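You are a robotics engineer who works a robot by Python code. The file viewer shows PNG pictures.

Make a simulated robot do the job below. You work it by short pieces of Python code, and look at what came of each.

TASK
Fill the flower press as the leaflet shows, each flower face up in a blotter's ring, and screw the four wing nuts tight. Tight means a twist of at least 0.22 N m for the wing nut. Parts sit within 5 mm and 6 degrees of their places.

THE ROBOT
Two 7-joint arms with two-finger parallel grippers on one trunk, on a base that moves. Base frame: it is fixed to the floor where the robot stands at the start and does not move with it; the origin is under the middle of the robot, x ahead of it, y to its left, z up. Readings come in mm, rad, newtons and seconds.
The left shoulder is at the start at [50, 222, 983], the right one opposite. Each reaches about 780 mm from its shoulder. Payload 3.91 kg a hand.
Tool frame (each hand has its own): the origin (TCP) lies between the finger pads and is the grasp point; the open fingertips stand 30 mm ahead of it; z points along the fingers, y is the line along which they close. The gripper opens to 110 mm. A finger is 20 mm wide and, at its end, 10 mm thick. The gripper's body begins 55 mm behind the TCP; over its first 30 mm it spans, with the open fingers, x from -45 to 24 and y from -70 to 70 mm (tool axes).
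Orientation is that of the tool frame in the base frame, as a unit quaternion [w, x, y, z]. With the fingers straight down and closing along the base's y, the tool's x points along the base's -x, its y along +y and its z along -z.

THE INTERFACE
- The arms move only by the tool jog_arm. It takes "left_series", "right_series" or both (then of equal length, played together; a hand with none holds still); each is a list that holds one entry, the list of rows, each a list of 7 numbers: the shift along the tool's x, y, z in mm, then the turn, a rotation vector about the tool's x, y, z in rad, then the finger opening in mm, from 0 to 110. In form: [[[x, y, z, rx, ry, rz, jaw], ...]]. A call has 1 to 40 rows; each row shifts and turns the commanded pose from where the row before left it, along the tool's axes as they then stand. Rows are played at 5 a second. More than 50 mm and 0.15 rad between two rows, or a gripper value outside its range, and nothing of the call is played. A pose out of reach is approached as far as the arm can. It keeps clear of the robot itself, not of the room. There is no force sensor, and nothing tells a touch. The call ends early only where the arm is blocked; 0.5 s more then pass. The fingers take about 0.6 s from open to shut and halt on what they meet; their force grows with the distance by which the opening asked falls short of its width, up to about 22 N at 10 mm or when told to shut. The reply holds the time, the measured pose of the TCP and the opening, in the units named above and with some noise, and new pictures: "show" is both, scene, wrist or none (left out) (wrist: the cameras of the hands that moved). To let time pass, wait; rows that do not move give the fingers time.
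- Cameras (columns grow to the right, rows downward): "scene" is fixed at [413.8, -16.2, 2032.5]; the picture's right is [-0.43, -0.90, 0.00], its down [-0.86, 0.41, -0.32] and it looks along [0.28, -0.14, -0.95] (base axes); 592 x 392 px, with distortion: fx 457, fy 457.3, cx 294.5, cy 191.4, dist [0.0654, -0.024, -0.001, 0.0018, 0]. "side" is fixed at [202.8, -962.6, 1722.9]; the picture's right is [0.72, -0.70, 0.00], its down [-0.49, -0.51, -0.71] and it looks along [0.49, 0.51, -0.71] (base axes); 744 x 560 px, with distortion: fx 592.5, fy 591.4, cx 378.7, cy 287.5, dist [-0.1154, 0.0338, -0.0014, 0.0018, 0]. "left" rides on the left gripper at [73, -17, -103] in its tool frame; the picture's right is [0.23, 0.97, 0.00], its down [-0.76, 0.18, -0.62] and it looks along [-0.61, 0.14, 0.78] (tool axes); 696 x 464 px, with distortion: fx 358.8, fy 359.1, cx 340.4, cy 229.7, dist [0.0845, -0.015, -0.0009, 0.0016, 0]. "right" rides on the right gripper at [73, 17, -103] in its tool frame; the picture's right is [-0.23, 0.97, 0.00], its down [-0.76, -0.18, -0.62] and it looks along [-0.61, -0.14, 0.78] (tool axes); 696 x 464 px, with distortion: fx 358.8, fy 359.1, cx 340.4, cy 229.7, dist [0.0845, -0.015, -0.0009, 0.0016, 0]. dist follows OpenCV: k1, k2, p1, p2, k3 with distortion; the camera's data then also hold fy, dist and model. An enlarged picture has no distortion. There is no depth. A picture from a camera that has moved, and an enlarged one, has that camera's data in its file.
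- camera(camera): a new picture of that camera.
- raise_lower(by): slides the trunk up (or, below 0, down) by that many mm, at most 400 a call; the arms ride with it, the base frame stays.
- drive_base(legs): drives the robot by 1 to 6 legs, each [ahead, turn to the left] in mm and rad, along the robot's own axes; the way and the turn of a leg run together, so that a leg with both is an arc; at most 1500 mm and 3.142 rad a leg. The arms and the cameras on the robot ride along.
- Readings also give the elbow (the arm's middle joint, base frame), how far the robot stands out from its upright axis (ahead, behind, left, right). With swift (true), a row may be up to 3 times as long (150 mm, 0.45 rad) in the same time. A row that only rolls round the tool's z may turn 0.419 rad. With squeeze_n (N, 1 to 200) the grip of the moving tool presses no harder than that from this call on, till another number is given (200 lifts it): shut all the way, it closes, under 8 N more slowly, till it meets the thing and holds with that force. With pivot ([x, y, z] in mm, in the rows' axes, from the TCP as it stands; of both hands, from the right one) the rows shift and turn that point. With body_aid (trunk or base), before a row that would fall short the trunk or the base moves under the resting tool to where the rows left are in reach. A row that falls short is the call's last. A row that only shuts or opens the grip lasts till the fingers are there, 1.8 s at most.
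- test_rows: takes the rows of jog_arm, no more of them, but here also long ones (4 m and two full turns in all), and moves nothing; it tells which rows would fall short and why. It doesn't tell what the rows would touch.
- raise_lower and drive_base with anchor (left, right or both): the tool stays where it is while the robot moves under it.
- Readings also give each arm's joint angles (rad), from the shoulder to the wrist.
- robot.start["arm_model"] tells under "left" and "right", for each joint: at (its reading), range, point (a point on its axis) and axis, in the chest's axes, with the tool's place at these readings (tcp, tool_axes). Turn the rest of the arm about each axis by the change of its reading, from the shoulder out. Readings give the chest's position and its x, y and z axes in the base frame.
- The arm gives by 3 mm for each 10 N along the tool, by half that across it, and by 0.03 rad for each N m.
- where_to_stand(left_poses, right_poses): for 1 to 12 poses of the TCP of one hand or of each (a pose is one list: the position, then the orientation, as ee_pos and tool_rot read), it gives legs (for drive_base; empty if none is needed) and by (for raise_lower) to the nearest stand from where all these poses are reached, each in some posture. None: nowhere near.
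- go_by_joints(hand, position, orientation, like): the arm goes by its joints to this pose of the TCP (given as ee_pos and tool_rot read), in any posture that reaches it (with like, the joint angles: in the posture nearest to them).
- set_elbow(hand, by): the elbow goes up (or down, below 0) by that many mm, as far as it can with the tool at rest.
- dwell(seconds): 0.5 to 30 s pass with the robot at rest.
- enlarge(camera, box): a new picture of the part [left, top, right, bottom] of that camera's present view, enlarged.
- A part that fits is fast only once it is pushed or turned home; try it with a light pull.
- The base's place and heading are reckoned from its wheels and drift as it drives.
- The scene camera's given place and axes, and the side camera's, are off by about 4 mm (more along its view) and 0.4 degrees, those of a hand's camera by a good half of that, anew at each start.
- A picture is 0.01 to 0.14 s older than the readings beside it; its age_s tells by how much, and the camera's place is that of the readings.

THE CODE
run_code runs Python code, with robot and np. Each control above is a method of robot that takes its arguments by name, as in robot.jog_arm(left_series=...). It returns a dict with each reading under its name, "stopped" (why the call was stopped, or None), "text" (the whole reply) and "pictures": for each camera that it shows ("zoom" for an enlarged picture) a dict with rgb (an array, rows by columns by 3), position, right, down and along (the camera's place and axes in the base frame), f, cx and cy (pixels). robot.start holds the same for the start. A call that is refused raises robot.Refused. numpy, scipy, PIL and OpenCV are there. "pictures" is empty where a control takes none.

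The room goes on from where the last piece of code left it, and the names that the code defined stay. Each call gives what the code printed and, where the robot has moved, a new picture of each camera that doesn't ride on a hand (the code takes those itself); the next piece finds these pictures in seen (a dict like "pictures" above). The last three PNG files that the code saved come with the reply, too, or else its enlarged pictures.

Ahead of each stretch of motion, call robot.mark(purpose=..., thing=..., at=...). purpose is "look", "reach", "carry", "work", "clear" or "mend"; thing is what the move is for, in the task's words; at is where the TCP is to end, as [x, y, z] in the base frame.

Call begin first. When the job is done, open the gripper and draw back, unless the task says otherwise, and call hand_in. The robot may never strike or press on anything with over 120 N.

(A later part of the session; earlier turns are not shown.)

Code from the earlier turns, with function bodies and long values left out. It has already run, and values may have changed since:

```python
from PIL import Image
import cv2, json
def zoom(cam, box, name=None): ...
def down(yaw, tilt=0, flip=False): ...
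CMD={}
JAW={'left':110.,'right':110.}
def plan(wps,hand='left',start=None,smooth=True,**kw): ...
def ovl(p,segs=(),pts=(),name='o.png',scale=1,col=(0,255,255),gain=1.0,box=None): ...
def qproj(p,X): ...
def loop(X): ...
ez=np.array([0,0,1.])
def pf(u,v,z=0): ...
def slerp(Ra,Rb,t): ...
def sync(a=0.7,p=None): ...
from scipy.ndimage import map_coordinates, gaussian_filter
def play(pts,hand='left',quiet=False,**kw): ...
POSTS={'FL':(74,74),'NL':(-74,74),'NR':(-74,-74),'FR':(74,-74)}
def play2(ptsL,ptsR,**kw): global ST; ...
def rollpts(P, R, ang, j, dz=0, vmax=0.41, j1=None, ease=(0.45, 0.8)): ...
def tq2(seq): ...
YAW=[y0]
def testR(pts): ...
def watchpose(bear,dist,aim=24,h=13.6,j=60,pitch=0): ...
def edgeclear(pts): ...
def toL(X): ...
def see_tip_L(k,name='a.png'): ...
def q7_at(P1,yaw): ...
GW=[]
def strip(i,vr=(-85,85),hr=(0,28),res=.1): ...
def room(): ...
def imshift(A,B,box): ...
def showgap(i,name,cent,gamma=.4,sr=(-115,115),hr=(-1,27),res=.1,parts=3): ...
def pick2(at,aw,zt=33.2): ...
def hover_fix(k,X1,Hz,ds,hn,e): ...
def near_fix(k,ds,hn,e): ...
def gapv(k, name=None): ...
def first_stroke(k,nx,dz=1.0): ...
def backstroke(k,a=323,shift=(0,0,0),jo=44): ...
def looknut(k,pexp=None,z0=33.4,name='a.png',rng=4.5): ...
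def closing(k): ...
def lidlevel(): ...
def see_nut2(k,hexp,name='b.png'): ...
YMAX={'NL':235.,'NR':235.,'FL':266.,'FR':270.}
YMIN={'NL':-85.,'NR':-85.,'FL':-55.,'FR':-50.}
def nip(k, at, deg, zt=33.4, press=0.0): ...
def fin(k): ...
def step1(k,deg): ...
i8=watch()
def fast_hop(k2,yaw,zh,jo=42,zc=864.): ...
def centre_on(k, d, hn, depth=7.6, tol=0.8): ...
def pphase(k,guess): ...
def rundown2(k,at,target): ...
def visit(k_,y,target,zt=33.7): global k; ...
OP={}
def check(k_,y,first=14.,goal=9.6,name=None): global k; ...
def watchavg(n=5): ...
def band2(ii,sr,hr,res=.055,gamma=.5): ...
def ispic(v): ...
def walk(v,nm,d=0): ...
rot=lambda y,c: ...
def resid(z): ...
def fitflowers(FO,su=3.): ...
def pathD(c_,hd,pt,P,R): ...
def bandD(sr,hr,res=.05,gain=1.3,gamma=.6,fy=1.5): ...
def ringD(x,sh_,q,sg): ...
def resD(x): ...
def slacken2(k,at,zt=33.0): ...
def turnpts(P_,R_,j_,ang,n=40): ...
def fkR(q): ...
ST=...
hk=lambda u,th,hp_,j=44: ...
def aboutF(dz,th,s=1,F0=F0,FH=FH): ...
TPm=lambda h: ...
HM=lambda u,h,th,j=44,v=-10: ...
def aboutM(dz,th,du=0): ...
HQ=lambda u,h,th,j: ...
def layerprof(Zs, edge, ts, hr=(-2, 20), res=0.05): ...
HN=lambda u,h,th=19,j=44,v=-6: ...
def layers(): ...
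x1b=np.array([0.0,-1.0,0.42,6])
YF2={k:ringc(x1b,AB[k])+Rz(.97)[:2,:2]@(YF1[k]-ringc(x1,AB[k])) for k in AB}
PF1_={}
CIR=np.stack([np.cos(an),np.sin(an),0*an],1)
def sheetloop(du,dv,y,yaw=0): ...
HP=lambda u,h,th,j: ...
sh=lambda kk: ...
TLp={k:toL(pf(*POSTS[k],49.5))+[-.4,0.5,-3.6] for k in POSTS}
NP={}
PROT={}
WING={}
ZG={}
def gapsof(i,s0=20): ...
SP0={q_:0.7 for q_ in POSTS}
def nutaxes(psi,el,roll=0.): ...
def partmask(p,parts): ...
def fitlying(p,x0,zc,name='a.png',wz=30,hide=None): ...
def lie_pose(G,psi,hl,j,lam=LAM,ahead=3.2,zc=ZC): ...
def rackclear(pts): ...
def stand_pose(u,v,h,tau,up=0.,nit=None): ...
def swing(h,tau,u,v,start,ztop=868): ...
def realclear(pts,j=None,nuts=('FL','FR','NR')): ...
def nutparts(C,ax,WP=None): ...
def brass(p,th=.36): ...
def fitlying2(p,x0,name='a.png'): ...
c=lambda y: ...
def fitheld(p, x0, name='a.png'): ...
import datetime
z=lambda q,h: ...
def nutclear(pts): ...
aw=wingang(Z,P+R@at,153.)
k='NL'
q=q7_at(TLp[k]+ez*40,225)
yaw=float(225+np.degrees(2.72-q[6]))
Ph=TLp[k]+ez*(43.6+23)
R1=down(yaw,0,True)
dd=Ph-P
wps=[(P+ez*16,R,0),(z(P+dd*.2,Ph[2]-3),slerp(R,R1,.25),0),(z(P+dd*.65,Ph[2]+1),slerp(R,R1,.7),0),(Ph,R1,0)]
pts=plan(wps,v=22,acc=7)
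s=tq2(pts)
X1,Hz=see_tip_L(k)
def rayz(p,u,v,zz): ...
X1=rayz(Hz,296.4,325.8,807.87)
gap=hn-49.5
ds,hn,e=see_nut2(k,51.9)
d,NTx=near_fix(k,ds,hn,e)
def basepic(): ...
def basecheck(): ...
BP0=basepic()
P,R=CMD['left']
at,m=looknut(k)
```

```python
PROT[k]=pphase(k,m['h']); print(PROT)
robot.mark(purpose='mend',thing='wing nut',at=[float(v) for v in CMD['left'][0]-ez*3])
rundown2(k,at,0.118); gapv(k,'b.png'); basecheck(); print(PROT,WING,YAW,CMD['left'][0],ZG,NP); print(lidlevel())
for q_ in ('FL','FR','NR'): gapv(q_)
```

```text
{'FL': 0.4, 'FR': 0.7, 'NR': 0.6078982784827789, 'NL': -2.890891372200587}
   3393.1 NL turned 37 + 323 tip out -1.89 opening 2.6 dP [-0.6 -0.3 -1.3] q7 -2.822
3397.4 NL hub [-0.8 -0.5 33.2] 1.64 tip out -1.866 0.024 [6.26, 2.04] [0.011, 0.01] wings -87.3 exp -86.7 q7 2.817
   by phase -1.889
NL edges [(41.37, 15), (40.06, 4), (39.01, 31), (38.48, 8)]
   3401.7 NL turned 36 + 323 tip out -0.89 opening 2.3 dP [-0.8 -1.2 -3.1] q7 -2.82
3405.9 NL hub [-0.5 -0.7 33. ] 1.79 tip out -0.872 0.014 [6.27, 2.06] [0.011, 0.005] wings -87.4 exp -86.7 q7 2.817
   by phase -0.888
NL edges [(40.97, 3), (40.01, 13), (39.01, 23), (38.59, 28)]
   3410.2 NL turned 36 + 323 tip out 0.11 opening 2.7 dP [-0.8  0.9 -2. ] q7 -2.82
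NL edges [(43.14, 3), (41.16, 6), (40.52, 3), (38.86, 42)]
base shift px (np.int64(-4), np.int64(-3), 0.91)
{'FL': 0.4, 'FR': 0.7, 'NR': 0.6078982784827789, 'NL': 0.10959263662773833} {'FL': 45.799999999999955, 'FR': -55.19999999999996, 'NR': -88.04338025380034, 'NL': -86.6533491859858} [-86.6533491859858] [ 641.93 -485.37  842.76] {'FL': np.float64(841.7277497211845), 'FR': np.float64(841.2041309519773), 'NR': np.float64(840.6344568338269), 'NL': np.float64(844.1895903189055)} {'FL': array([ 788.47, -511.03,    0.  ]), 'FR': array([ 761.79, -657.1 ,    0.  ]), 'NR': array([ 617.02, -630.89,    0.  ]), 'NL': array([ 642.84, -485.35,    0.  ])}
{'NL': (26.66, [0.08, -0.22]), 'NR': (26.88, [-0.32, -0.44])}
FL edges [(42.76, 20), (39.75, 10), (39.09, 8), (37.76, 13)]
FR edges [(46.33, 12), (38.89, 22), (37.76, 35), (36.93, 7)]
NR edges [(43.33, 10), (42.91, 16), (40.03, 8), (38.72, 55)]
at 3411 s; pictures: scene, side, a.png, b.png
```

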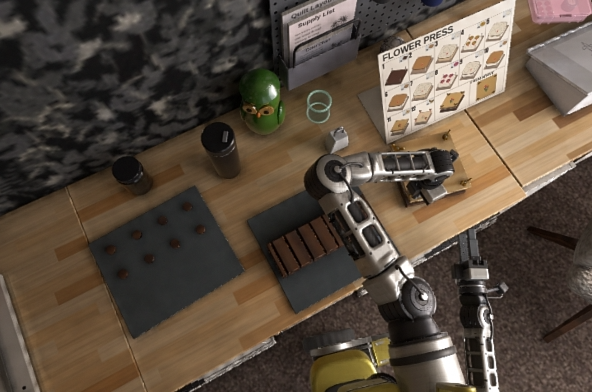

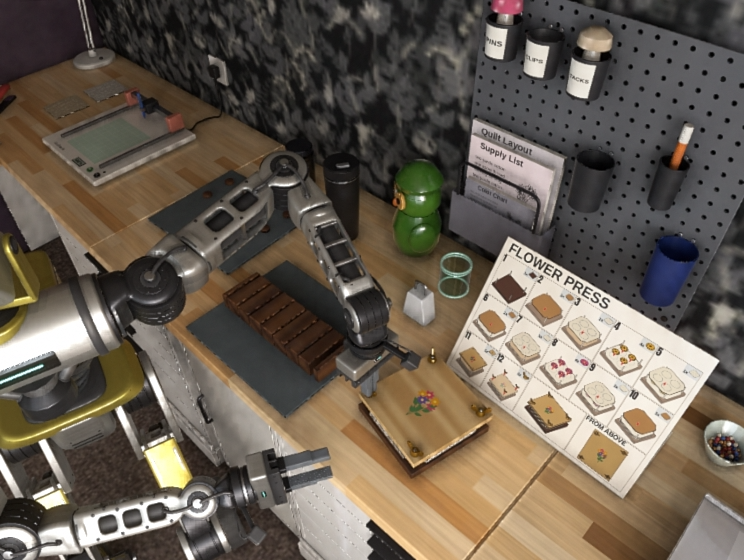

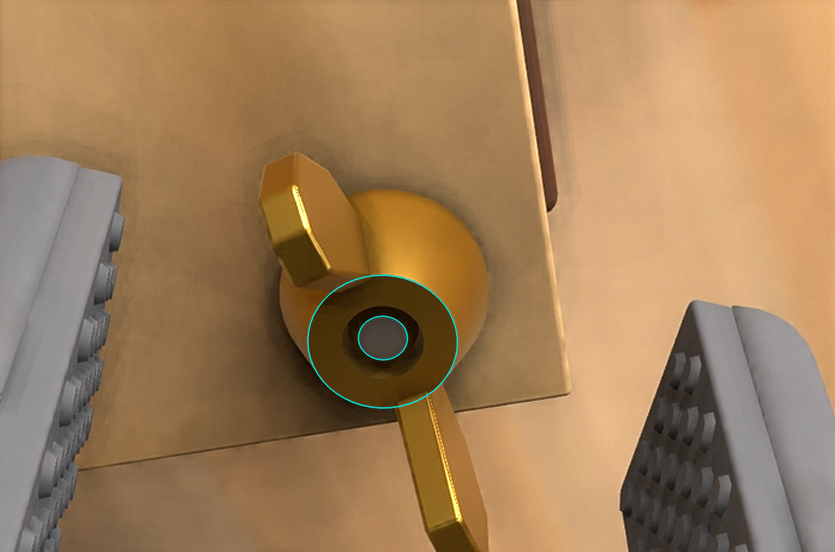

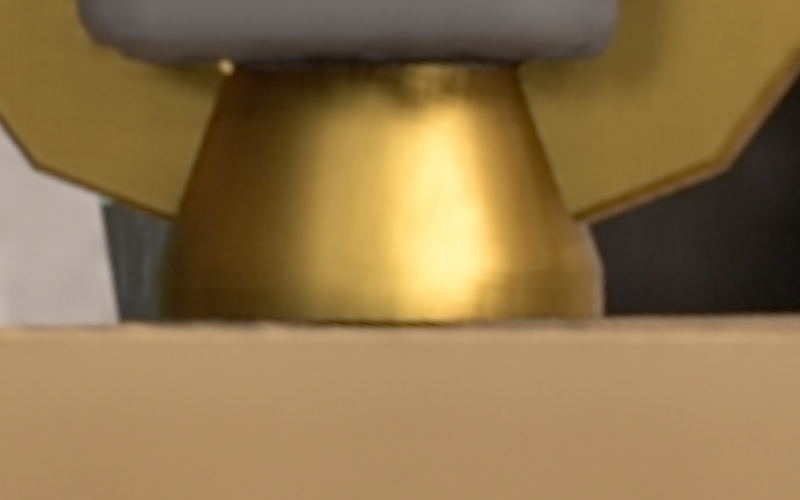

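```python
W=watchpose(7.3,390,23,15,56,0); ptsR=plan([W],hand='right',v=20,acc=10); s=testR(ptsR); print(CMD['right'][0].round(),W[0].round(),len(ptsR),s,min(edgeclear(ptsR))); assert 'every' in s and min(edgeclear(ptsR))>15
P,R=CMD['left']; ro=rollpts(P,R,-np.radians(323),44); n=len(ro); ptsL=[(P,R,44)]+[(p+ez*.5*(i+1)/n,r,j) for i,(p,r,j) in enumerate(ro)]
robot.mark(purpose='mend',thing='wing nut',at=[float(v) for v in P])
ptsR=[(*CMD['right'],JAW['right'])]*2+ptsR
try: play2(ptsL,ptsR)
except robot.Refused as ex: print(ex); play2(ptsL,ptsR,swift=True)
YAW[0]+=323
at,m=looknut(k,PROT[k],name='b.png')
GB=[(300,5,450,105),(308,85,458,185),(318,165,468,265)]; SC={}
cent={**{'y'+k_:(YF2[k_],(11.5,4)) for k_ in YF2},**{'p'+k_:(PF1_[k_],(23.5,15.7)) for k_ in PF1_}}; print(cent)
i0=watchavg(); G=showgap(i0,'a.png',cent); print(YMAX,YMIN,PROT,WING,ZG,NP)
```

```text
[ 464. -540.  819.] [ 431. -582.  790.] 5 every row is in reach 34.0
left 3414.6 [ 642.3 -485.5  839.4] [ 0.37 -0.13 -3.86] [ 0.04 -0.28  0.24] 44.2 [1.073, 2.016, -1.41, 2.056, 1.616, -1.216, 2.829]
right 3414.6 [ 431.2 -580.7  791. ] [-0.21  1.08  0.8 ] [ 0.05 -0.06 -0.11] 55.1 [0.721, -0.281, -1.389, 0.883, -0.347, 0.386, -0.583]
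3414.6 NL hub [-0.9 -0.3 32.3] 1.79 tip out 0.175 0.005 [6.3, 2.07] [0.01, 0.017] wings -87.3 exp -86.7 q7 2.829
{'yFL': (array([38.93, 32.98]), (11.5, 4)), 'yFR': (array([ 38.25, -36.13]), (11.5, 4)), 'yNR': (array([-33.74, -37.44]), (11.5, 4)), 'yNL': (array([-34.4,  33. ]), (11.5, 4)), 'pFL': (array([35.47, 34.82]), (23.5, 15.7)), 'pFR': (array([ 34.46, -33.78]), (23.5, 15.7)), 'pNR': (array([-36.67, -35.05]), (23.5, 15.7)), 'pNL': (array([-34.94,  35.02]), (23.5, 15.7))}
{'yFL': [38.9, -2.8], 'yFR': [-21.0, -65.0], 'yNR': [-3.0, -55.5], 'yNL': [69.3, 19.5], 'pFL': [41.6, -0.3], 'pFR': [-18.0, -62.3], 'pNR': [0.5, -52.3], 'pNL': [71.6, 21.7]}
{'NL': 235.0, 'NR': 235.0, 'FL': 266.0, 'FR': 270.0} {'NL': -85.0, 'NR': -85.0, 'FL': -55.0, 'FR': -50.0} {'FL': 0.4, 'FR': 0.7, 'NR': 0.6078982784827789, 'NL': 0.10959263662773833} {'FL': 45.799999999999955, 'FR': -55.19999999999996, 'NR': -88.04338025380034, 'NL': -87.28223830423958} {'FL': np.float64(841.7277497211845), 'FR': np.float64(841.2041309519773), 'NR': np.float64(840.6344568338269), 'NL': np.float64(844.3340976398164)} {'FL': array([ 788.47, -511.03,    0.  ]), 'FR': array([ 761.79, -657.1 ,    0.  ]), 'NR': array([ 617.02, -630.89,    0.  ]), 'NL': array([ 642.75, -484.85,    0.  ])}
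at 3415 s; pictures: scene, side, b.png, a.png
```

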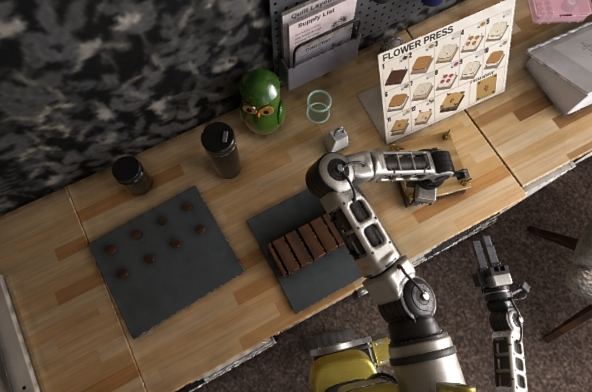

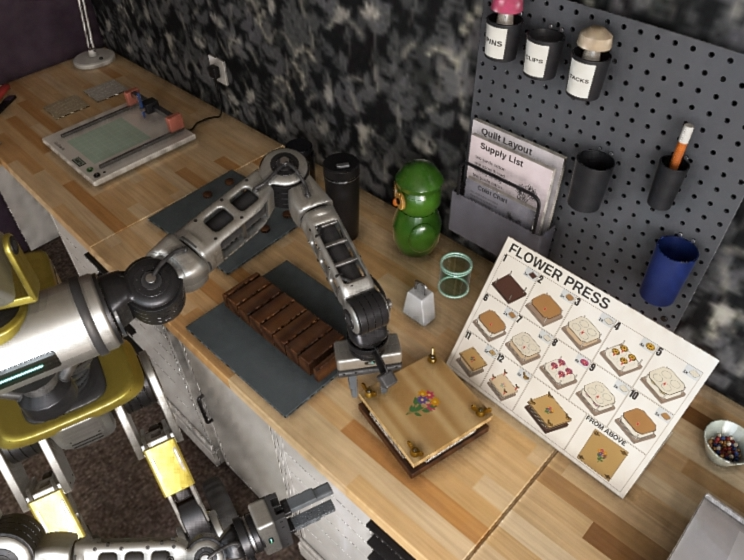

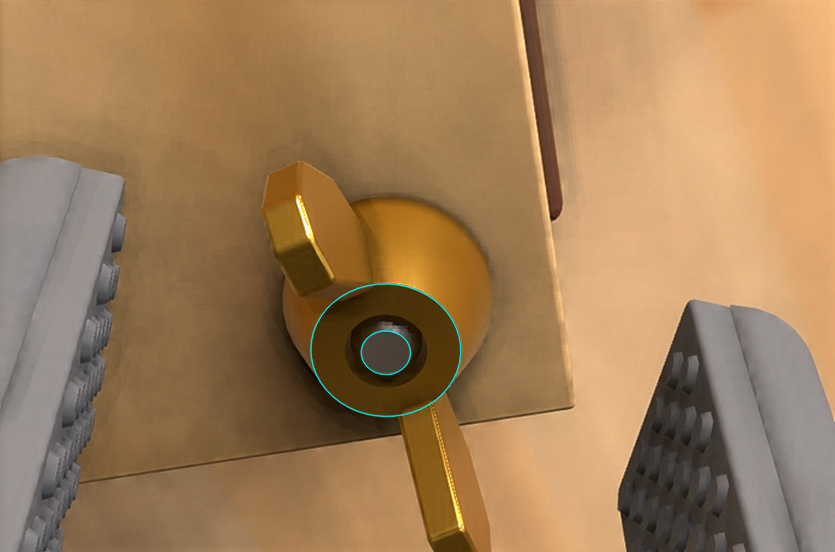

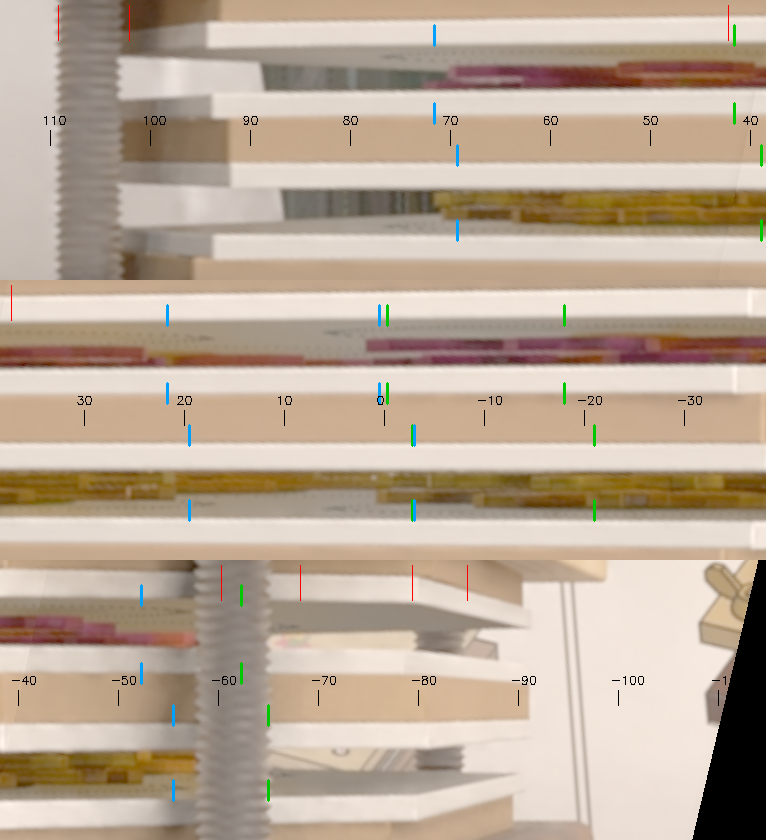

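```python
sync(.9); P,R=CMD['left']; NP['NL']=(P+R@at)*[1,1,0]; ZG['NL']=(P+R@at)[2]+33.4; print(NP['NL'],ZG['NL'])
def climb2(k,op,goal,cap,dmax=21.):
    while op<goal and room()>7 and PROT[k]-np.degrees(np.arctan(max(0,op-3.4)/20))/360<cap-.015:
        op=step1(k,float(min(np.clip((11.2-op)/.36,4.5,dmax),room()-2)))
    fin(k); OP[k]=op; return op
def basepic(): return zoom('side',[395,455,455,500])['rgb']
BP0=basepic(); BQ0=zoom('side',[340,400,400,445])['rgb']
OP={}; TL=[]; T0=ST['time_s']; print(PROT,WING,closing('NL'))
k='NL'; robot.mark(purpose='work',thing='wing nut',at=[float(v) for v in CMD['left'][0]-ez*1.5])
op=nip(k,at,348.,zt=34.0); climb2(k,op,9.6,1.10); basecheck(); i1=watchavg(3)
op=visit('NR',235.5,1.385); climb2('NR',op,9.6,1.39); i2=watchavg(3)
op=visit('FR',270.,1.25); climb2('FR',op,9.6,1.47); basecheck(); i3=watchavg(3)
print({q:round(float(v),3) for q,v in PROT.items()},{q:round(float(v)) for q,v in WING.items()},OP,ST['time_s']-T0)
Image.fromarray(band2([i0,i2,i3],(-8,78),(1.5,23),res=.08)).save('a.png'); Image.fromarray(band2([i0,i2,i3],(-78,8),(1.5,23),res=.08)).save('b.png')
```

```text
sync [-0.   -0.04 -3.3 ] [ 0.03 -0.25  0.27]
[ 642.88 -484.86    0.  ] 841.3673656766222
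{'FL': 0.4, 'FR': 0.7, 'NR': 0.6078982784827789, 'NL': 0.10959263662773833} {'FL': 45.799999999999955, 'FR': -55.19999999999996, 'NR': -88.04338025380034, 'NL': -87.28223830423958} 36.37111088174623
3418.6 NL p 1.076 opening 4.6 lag 0.02 dP [-1.   0.8 -1. ] q7 -2.621
3419.3 NL p 1.115 opening 4.6 lag -0.3 dP [-0.6  1.2 -0.9] q7 -2.875
base shift px (np.int64(-4), np.int64(-4), 0.91)
   3424.3 NR yaw 236 hub [-0.6  2.  48.2] 1.82 0.015 dP [-1.   0.6 -1. ] q7 2.841
3428.2 NR p 1.385 opening 4.3 lag -0.11 dP [-0.3 -0.6 -0.4] q7 -1.401
   3432.5 FR yaw 270 hub [ 0.2  1.1 48.2] 2.0 0.011 dP [-0.2  0.1 -2.7] q7 2.873
3436.0 FR p 1.25 opening 7.2 lag 0.03 dP [ 0.1 -0.9 -1.8] q7 0.024
3436.6 FR p 1.281 opening 7.2 lag -0.17 dP [-0.  -1.  -1.9] q7 -0.173
3437.3 FR p 1.312 opening 6.5 lag -0.01 dP [-0.  -1.  -1.9] q7 -0.367
3437.9 FR p 1.348 opening 8.4 lag -0.07 dP [-0.1 -1.1 -1.8] q7 -0.593
3438.6 FR p 1.37 opening 9.4 lag 0.52 dP [-0.1 -1.  -1.8] q7 -0.724
3439.4 FR p 1.383 opening 10.2 lag 0.49 dP [-0.1 -1.  -1.8] q7 -0.81
base shift px (np.int64(-7), np.int64(-6), 0.92)
{'FL': 0.4, 'FR': 1.331, 'NR': 1.378, 'NL': 1.106} {'FL': 46, 'FR': 78, 'NR': -5, 'NL': -86} {'NL': 4.6, 'NR': 4.3, 'FR': 10.2} 24.800000000000182
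at 3440 s; pictures: scene, side, a.png, b.png
```

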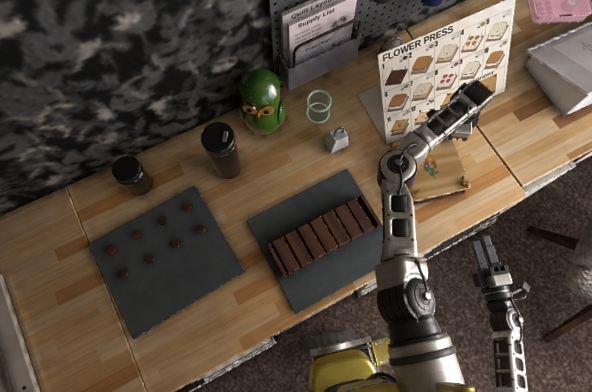

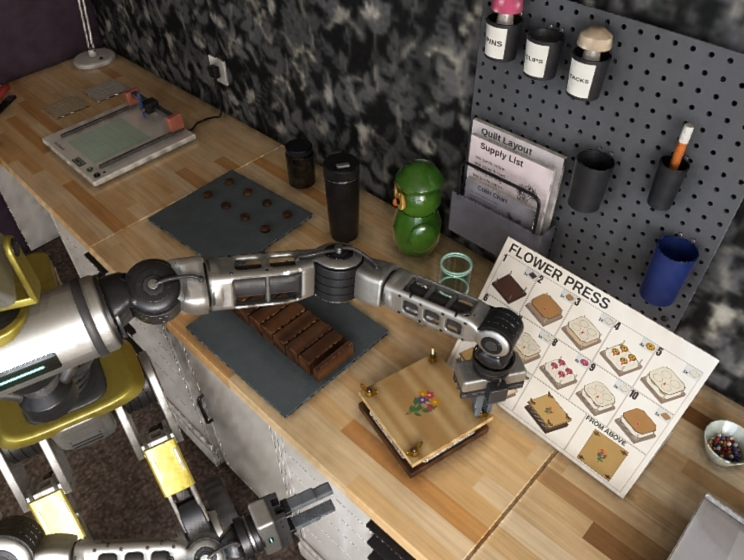

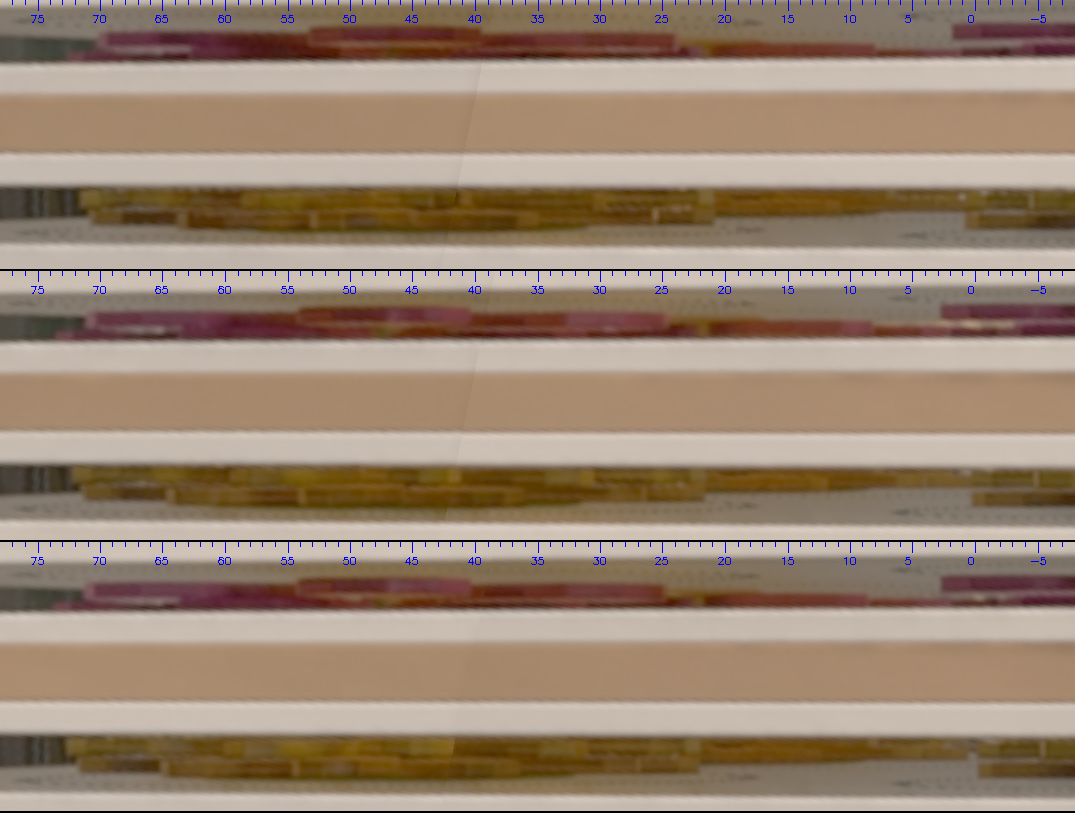

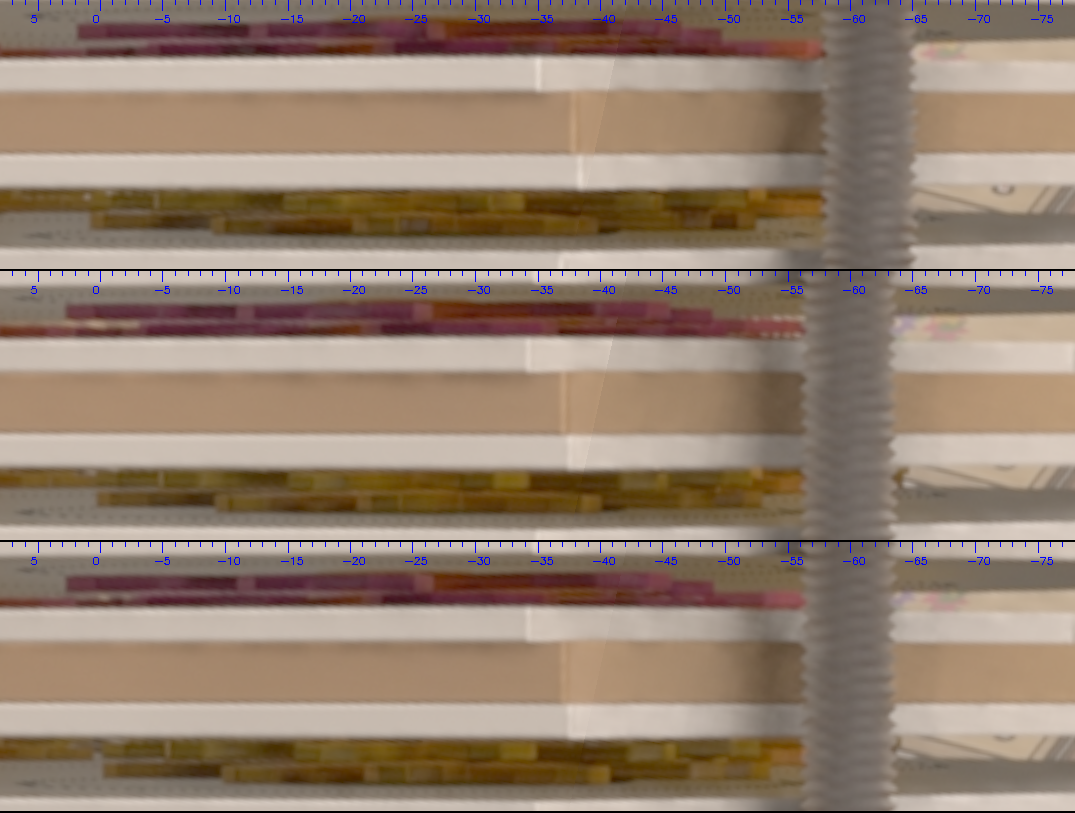

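```python
SG={}
def sg(i):
    if i not in SG: SG[i]=strip(i,(-100,115),(-1,27),res=.05)
    return SG[i]
def shiftof(ia,ib,sr,hr,ms=3.,mh=1.2):
    A,B=sg(ia),sg(ib); f=lambda G:gaussian_filter((G['im']/255.)**.5,(1.5,1.5,0)).astype(np.float32)
    if 'f' not in A: A['f']=f(A)
    if 'f' not in B: B['f']=f(B)
    col=lambda s:int(round((A['s'][0]-s)/.05)); row=lambda h:int(round((A['h'][0]-h)/.05)); a=int(ms/.05); b=int(mh/.05)
    gx=lambda F:np.gradient(F,axis=1)
    T=gx(A['f'])[row(hr[1]):row(hr[0]),col(sr[1]):col(sr[0])]; S=gx(B['f'])[row(hr[1])-b:row(hr[0])+b,col(sr[1])-a:col(sr[0])+a]
    r=cv2.matchTemplate(np.ascontiguousarray(S),np.ascontiguousarray(T),cv2.TM_CCORR_NORMED); y,x=np.unravel_index(r.argmax(),r.shape); return round(-(x-a)*.05,2),round(-(y-b)*.05,2),round(float(r.max()),2)
FT={'postNR':((-66,-56),(9,16)),'postNL':((101,111),(9,16)),'postFR':((-86,-78),(5.5,7.5)),'cornerNR':((-40,-33),(8.5,18)),'cornerNL':((90,96),(8.5,18)),
 'yNL L':((60,73),(4.8,7.8)),'yNL R':((19,32),(4.8,7.8)),'yNR L':((-12,2),(4.5,7.8)),'yNR M':((-42,-20),(4.5,7.8)),'yNR R':((-54,-44),(4.5,7.8)),'pNL L':((62,74),(18.5,20.8)),'pNL R':((22,34),(18.5,20.8)),'pNR L':((-13,3),(18.8,21.3)),'pNR R':((-51,-38),(18.8,21.3)),'ringL':((10,26),(3.2,4.8)),'ringR':((1,8),(3.2,4.8))}
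def report(ii):
    print([GW[i][0] for i in ii])
    for n_,(sr,hr) in FT.items(): print(n_.ljust(9),[shiftof(i0,i,sr,hr,ms=4.5) for i in ii])
report([i1,i2,i3]); print(x1b,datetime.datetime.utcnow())
```

```text
[3419.3, 3428.2, 3439.4]
postNR    [(np.float64(1.1), np.float64(-0.35), 0.92), (np.float64(1.65), np.float64(-0.55), 0.88), (np.float64(1.65), np.float64(-0.55), 0.87)]
Traceback (most recent call last):
  File "code912", line 18, in <module>
    report([i1,i2,i3]); print(x1b,datetime.datetime.utcnow())
    ~~~~~~^^^^^^^^^^^^
  File "code912", line 17, in report
    for n_,(sr,hr) in FT.items(): print(n_.ljust(9),[shiftof(i0,i,sr,hr,ms=4.5) for i in ii])
                                                     ~~~~~~~^^^^^^^^^^^^^^^^^^^
  File "code912", line 12, in shiftof
    r=cv2.matchTemplate(np.ascontiguousarray(S),np.ascontiguousarray(T),cv2.TM_CCORR_NORMED); y,x=np.unravel_index(r.argmax(),r.shape); return round(-(x-a)*.05,2),round(-(y-b)*.05,2),round(float(r.max()),2)
cv2.error: OpenCV(4.12.0) /io/opencv/modules/imgproc/src/templmatch.cpp:1179: error: (-215:Assertion failed) _img.size().height <= _templ.size().height && _img.size().width <= _templ.size().width in function 'matchTemplate'
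at 3440 s; pictures: none, as the robot has not moved
```

```python
FT['postNL']=((101,110),(9,16))
def report(ii):
    print([GW[i][0] for i in ii])
    for n_,(sr,hr) in FT.items(): print(n_.ljust(9),[tuple(float(v) for v in shiftof(i0,i,sr,hr,ms=4.5)) for i in ii])
report([i1,i2,i3]); print(x1b)
Image.fromarray(band2([i0,i1,i2,i3],(-30,30),(2,9.5),res=.05)).save('a.png')
```

```text
[3419.3, 3428.2, 3439.4]
postNR    [(1.1, -0.35, 0.92), (1.65, -0.55, 0.88), (1.65, -0.55, 0.87)]
postNL    [(0.5, -0.15, 0.98), (0.55, -0.4, 0.96), (0.35, -0.45, 0.98)]
postFR    [(0.0, -0.25, 0.96), (-0.6, -0.35, 0.91), (-0.9, -0.4, 0.91)]
cornerNR  [(1.45, -0.4, 0.91), (0.8, -0.75, 0.85), (0.8, -0.5, 0.79)]
cornerNL  [(0.75, -0.35, 0.98), (0.45, -0.55, 0.97), (0.65, -0.5, 0.98)]
yNL L     [(0.75, -0.35, 0.45), (0.9, -0.45, 0.5), (1.1, -0.55, 0.42)]
yNL R     [(0.7, -0.3, 0.66), (0.8, -0.45, 0.49), (1.25, -0.5, 0.52)]
yNR L     [(0.55, -0.3, 0.64), (-0.4, -0.5, 0.65), (-0.9, -0.6, 0.64)]
yNR M     [(0.6, -0.35, 0.65), (-0.35, -0.55, 0.57), (-0.95, -0.6, 0.65)]
yNR R     [(0.45, -0.35, 0.41), (-0.45, -0.65, 0.3), (-1.1, -0.45, 0.28)]
pNL L     [(0.5, -0.5, 0.53), (0.9, -0.6, 0.5), (1.05, -0.7, 0.6)]
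pNL R     [(0.5, -0.3, 0.55), (0.75, -0.45, 0.39), (0.95, -0.75, 0.54)]
pNR L     [(0.95, -0.5, 0.78), (0.9, -0.7, 0.68), (0.9, -0.75, 0.68)]
pNR R     [(0.75, -0.5, 0.32), (-2.5, -0.4, 0.26), (0.65, -0.75, 0.19)]
ringL     [(0.7, -0.3, 0.58), (1.5, -0.45, 0.54), (2.2, -0.5, 0.58)]
ringR     [(0.6, -0.25, 0.65), (1.45, -0.5, 0.65), (1.25, -0.5, 0.72)]
[ 0.   -1.    0.42  6.  ]
at 3440 s; pictures: a.png
```

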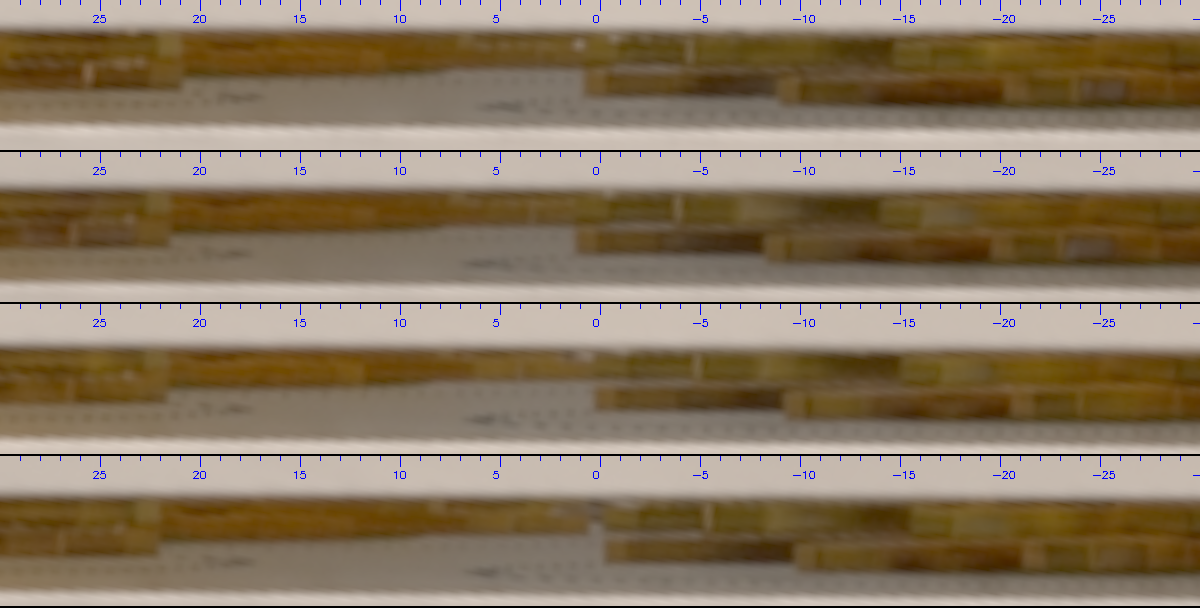

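```python
def hopto(k,y):
    pts=fast_hop(k,y,ZG[k]+15); robot.mark(purpose='work',thing='wing nut',at=[float(v) for v in pts[-1][0]-ez*15]); play(pts,swift=True,quiet=True); YAW[0]=y
op=visit('FL',226.,0.97); climb2('FL',op,9.6,1.25); basecheck(); i4=watchavg(3)
print({q:round(float(v),3) for q,v in PROT.items()},{q:round(float(v)) for q,v in WING.items()},OP,ST['time_s']-T0,YAW)
report([i3,i4])
Image.fromarray(band2([i0,i3,i4],(-30,30),(2,23),res=.06)).save('a.png')
```

```text
3443.4 FL yaw 226 hub [-0.1 -0.7 47.9] 1.93 0.013 dP [-0.1 -0.5 -1.8] q7 2.075
3447.2 FL p 0.97 opening 9.2 lag 0.13 dP [ 0.4 -0.8 -1. ] q7 -1.491
3447.8 FL p 0.985 opening 9.5 lag 0.02 dP [ 0.4 -0.8 -1.1] q7 -1.59
3448.4 FL p 0.999 opening 9.6 lag 0.35 dP [ 0.5 -0.9 -1.1] q7 -1.667
base shift px (np.int64(-8), np.int64(-7), 0.91)
{'FL': 0.951, 'FR': 1.331, 'NR': 1.378, 'NL': 1.106} {'FL': 28, 'FR': 78, 'NR': -5, 'NL': -86} {'NL': 4.6, 'NR': 4.3, 'FR': 10.2, 'FL': 9.6} 33.80000000000018 [10.32222222222219]
[3439.4, 3448.4]
postNR    [(1.65, -0.55, 0.87), (1.9, -0.55, 0.85)]
postNL    [(0.35, -0.45, 0.98), (0.65, -0.45, 0.98)]
postFR    [(-0.9, -0.4, 0.91), (-0.7, -0.4, 0.9)]
cornerNR  [(0.8, -0.5, 0.79), (0.9, -0.45, 0.85)]
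cornerNL  [(0.65, -0.5, 0.98), (0.85, -0.45, 0.98)]
yNL L     [(1.1, -0.55, 0.42), (1.55, -0.5, 0.57)]
yNL R     [(1.25, -0.5, 0.52), (1.5, -0.4, 0.5)]
yNR L     [(-0.9, -0.6, 0.64), (-0.65, -0.55, 0.56)]
yNR M     [(-0.95, -0.6, 0.65), (-0.7, -0.6, 0.6)]
yNR R     [(-1.1, -0.45, 0.28), (-0.9, -0.45, 0.47)]
pNL L     [(1.05, -0.7, 0.6), (1.3, -0.7, 0.65)]
pNL R     [(0.95, -0.75, 0.54), (1.1, -0.7, 0.57)]
pNR L     [(0.9, -0.75, 0.68), (1.15, -0.9, 0.7)]
pNR R     [(0.65, -0.75, 0.19), (1.05, -0.9, 0.27)]
ringL     [(2.2, -0.5, 0.58), (2.0, -0.55, 0.59)]
ringR     [(1.25, -0.5, 0.72), (1.05, -0.5, 0.73)]
at 3449 s; pictures: scene, side, a.png
```

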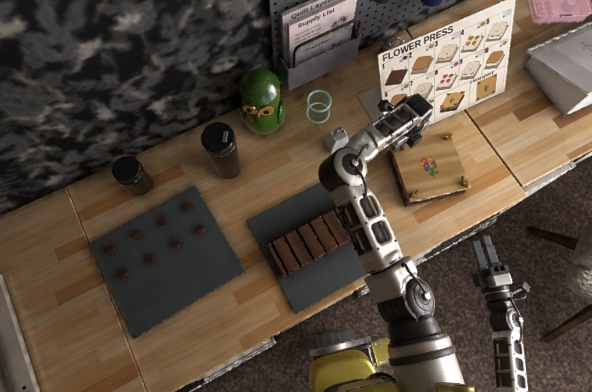

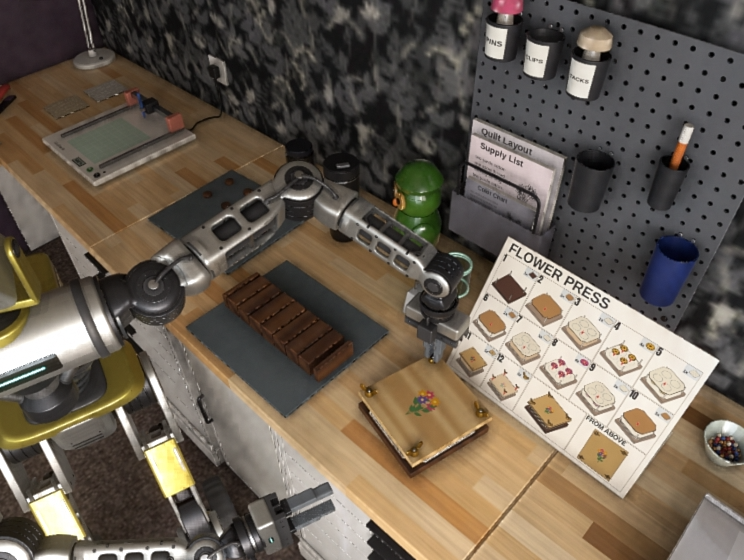

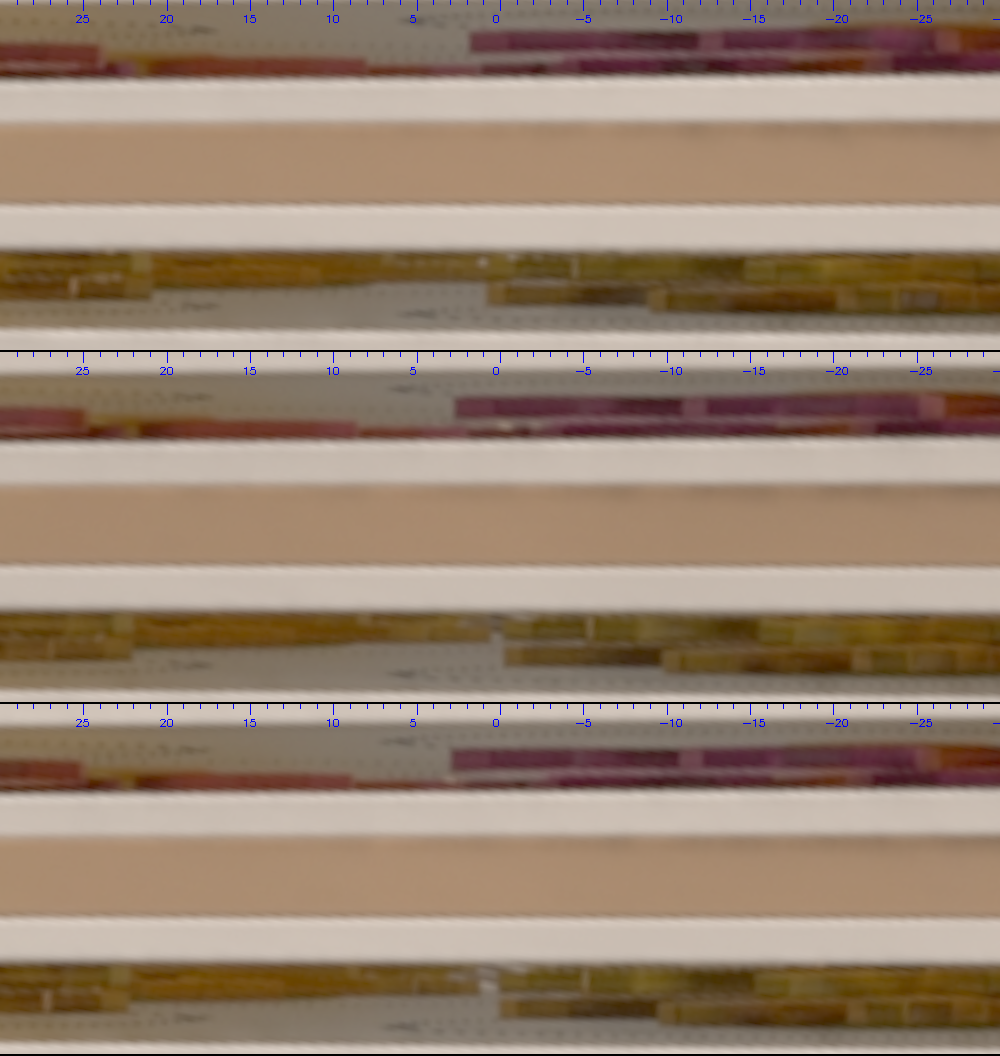

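```python
op=check('NL',96.,first=19.,goal=9.4,name='c.png'); i5=watchavg(3)
op=check('NR',-2.,first=19.,goal=9.4,name='b.png'); basecheck(); i6=watchavg(3)
print({q:round(float(v),3) for q,v in PROT.items()},{q:round(float(v)) for q,v in WING.items()},OP,ST['time_s']-T0,YAW)
report([i4,i5,i6])
Image.fromarray(band2([i0,i4,i6],(-30,30),(2,23),res=.06)).save('a.png')
```

```text
3452.1 NL hub [-0.7  0.1 47. ] tip out 1.185 wings 111.4 off expected 17.2 p 1.058
3454.1 NL p 1.111 opening 8.8 lag 0.49 dP [-0.2  2.4  0.4] q7 0.297
3454.8 NL p 1.13 opening 11.2 lag 0.78 dP [0.1 2.  0.3] q7 0.173
  3458.6 NR hub [ 0.1 -0.1 47.3] tip out 1.6 wings -3.5 off expected 1.8 p 1.373
3460.3 NR p 1.426 opening 8.4 lag 0.08 dP [-0.4  0.5 -1.2] q7 -1.66
3461.0 NR p 1.448 opening 9.6 lag 0.38 dP [-0.5  0.5 -1.2] q7 -1.798
base shift px (np.int64(-9), np.int64(-7), 0.91)
{'FL': 0.951, 'FR': 1.331, 'NR': 1.4, 'NL': 1.071} {'FL': 28, 'FR': 78, 'NR': -13, 'NL': 107} {'NL': 11.2, 'NR': 9.6, 'FR': 10.2, 'FL': 9.6} 46.40000000000009 [-30.506922553417922]
[3448.4, 3454.8, 3461.0]
postNR    [(1.9, -0.55, 0.85), (1.7, -0.6, 0.87), (1.95, -0.65, 0.84)]
postNL    [(0.65, -0.45, 0.98), (0.4, -0.5, 0.98), (0.6, -0.55, 0.97)]
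postFR    [(-0.7, -0.4, 0.9), (-0.7, -0.45, 0.91), (-0.65, -0.5, 0.91)]
cornerNR  [(0.9, -0.45, 0.85), (0.65, -0.6, 0.82), (0.9, -0.45, 0.78)]
cornerNL  [(0.85, -0.45, 0.98), (0.65, -0.6, 0.98), (0.8, -0.6, 0.98)]
yNL L     [(1.55, -0.5, 0.57), (1.2, -0.5, 0.55), (1.25, -0.5, 0.45)]
yNL R     [(1.5, -0.4, 0.5), (1.4, -0.7, 0.4), (1.55, -0.7, 0.42)]
yNR L     [(-0.65, -0.55, 0.56), (-0.8, -0.6, 0.6), (-0.6, -0.65, 0.58)]
yNR M     [(-0.7, -0.6, 0.6), (-0.85, -0.6, 0.64), (-0.7, -0.6, 0.65)]
yNR R     [(-0.9, -0.45, 0.47), (-1.0, -0.45, 0.45), (-0.7, -0.65, 0.27)]
pNL L     [(1.3, -0.7, 0.65), (1.05, -0.75, 0.66), (1.15, -0.75, 0.63)]
pNL R     [(1.1, -0.7, 0.57), (0.9, -0.75, 0.54), (1.05, -0.7, 0.41)]
pNR L     [(1.15, -0.9, 0.7), (0.95, -0.95, 0.76), (1.1, -0.9, 0.76)]
pNR R     [(1.05, -0.9, 0.27), (0.8, -0.7, 0.24), (1.0, -0.85, 0.31)]
ringL     [(2.0, -0.55, 0.59), (1.7, -0.6, 0.5), (0.05, -0.6, 0.48)]
ringR     [(1.05, -0.5, 0.73), (0.7, -0.55, 0.54), (1.6, -0.6, 0.62)]
at 3461 s; pictures: scene, side, c.png, b.png, a.png
```

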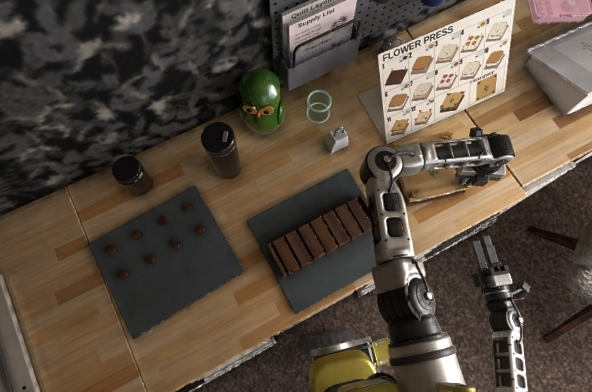

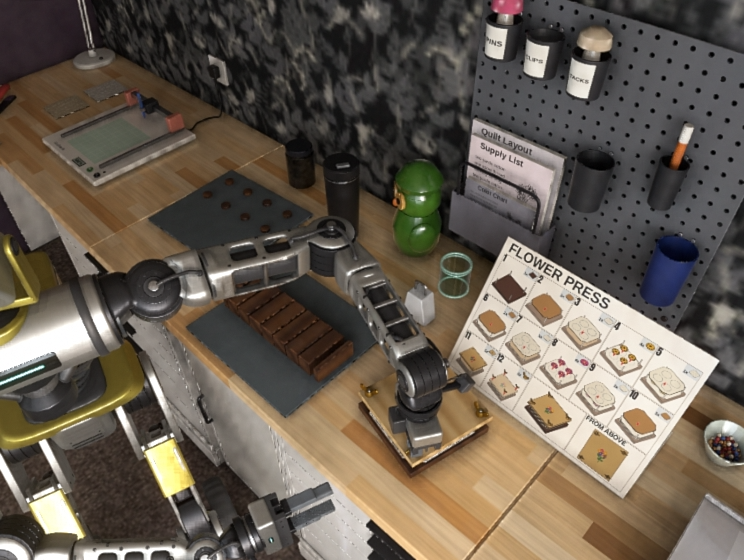

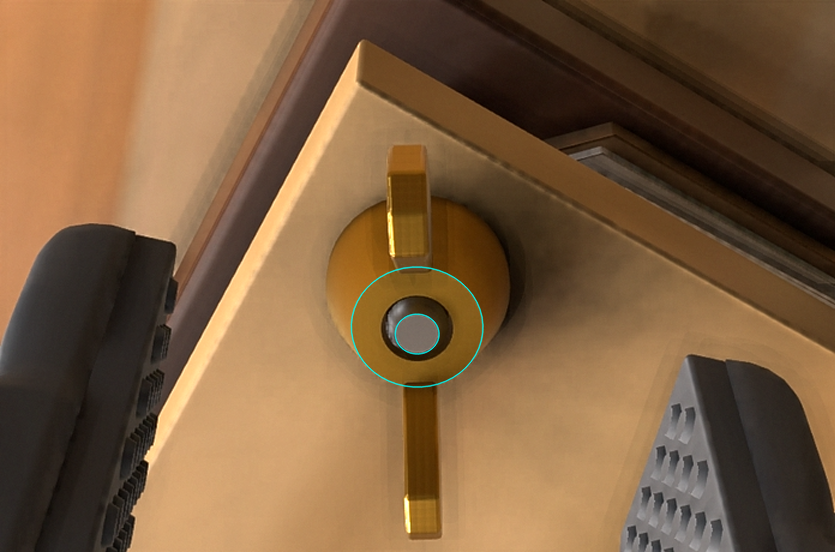

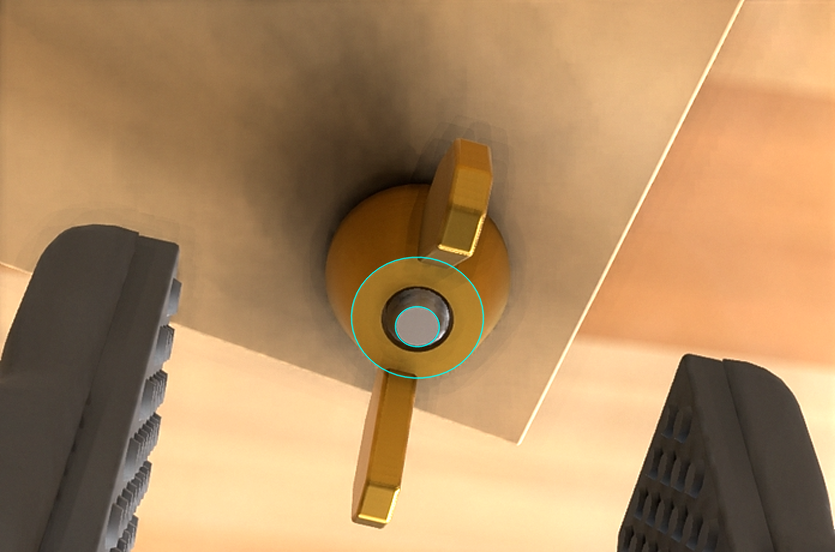

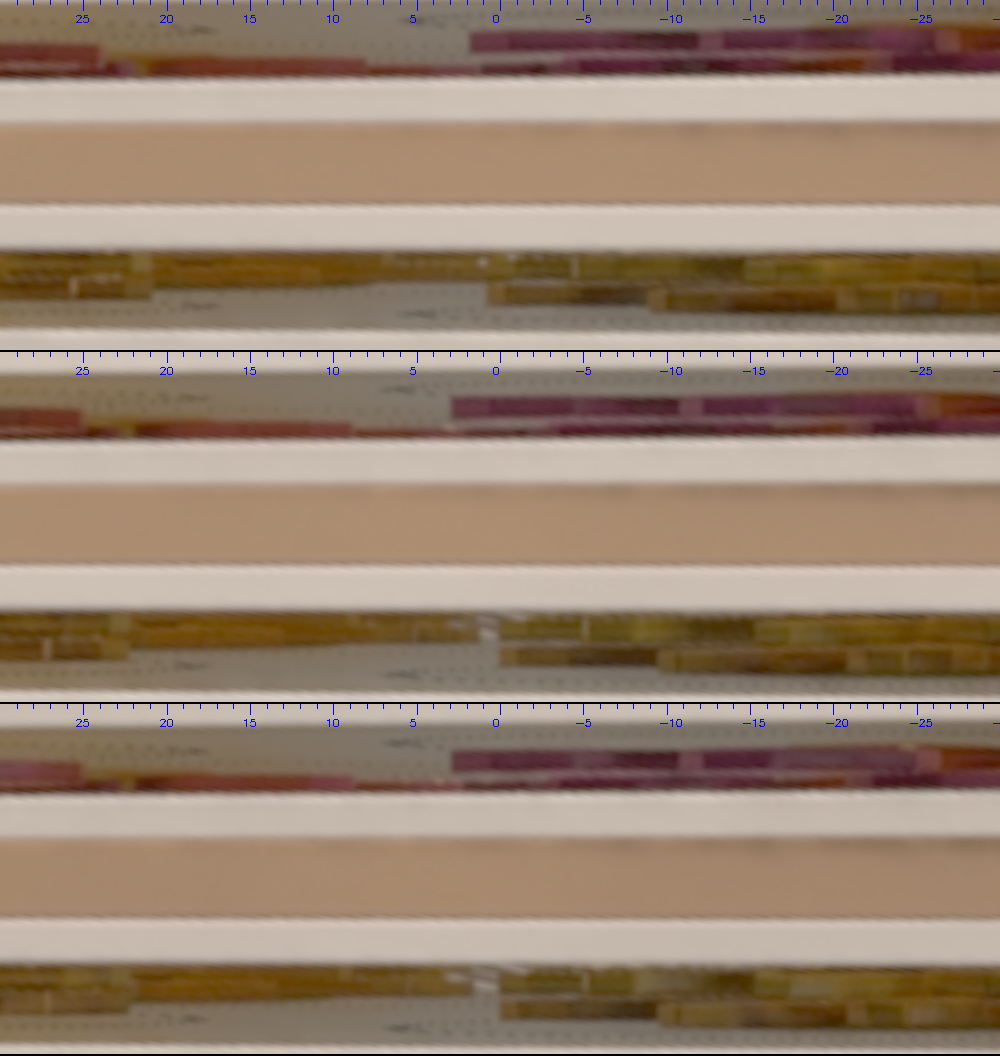

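```python
op=check('FR',76.,first=20.,goal=9.4,name='c.png'); i7=watchavg(3)
print({q:round(float(v),3) for q,v in PROT.items()},{q:round(float(v)) for q,v in WING.items()},OP,ST['time_s']-T0,YAW)
op=check('FL',27.,first=20.,goal=9.4,name='b.png'); basecheck(); i8=watchavg(5)
print({q:round(float(v),3) for q,v in PROT.items()},{q:round(float(v)) for q,v in WING.items()},OP,ST['time_s']-T0,YAW)
report([i6,i8])
Image.fromarray(band2([i0,i6,i8],(-30,30),(2,23),res=.06)).save('a.png')
```

```text
3463.7 FR hub [-0.7  0.4 47.3] tip out 1.414 wings 83.1 off expected 5.5 p 1.316
3465.7 FR p 1.372 opening 8.9 lag -0.12 dP [-0.5  0.3 -0.7] q7 -0.737
3466.5 FR p 1.39 opening 10.5 lag 0.33 dP [-0.5  0.2 -0.8] q7 -0.848
{'FL': 0.951, 'FR': 1.336, 'NR': 1.4, 'NL': 1.071} {'FL': 28, 'FR': 76, 'NR': -13, 'NL': 107} {'NL': 11.2, 'NR': 9.6, 'FR': 10.5, 'FL': 9.6} 51.90000000000009 [56.38714919668962]
Traceback (most recent call last):
  File "code916", line 3, in <module>
    op=check('FL',27.,first=20.,goal=9.4,name='b.png'); basecheck(); i8=watchavg(5)
  File "code748", line 3, in check
    hopto(k,float(y)); P,R=CMD['left']; Z=hp(zoom('left',(250,85,425,200))); a,q1,q2=hub_fast(Z,P,R,47.5,rng=8.); assert q1>1.3,(a,q1)
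                                                                                                                         ^^^^^^
AssertionError: (array([-1. ,  0.2, 47.5]), 1.2650092757996758)
at 3470 s; pictures: scene, side, c.png
```

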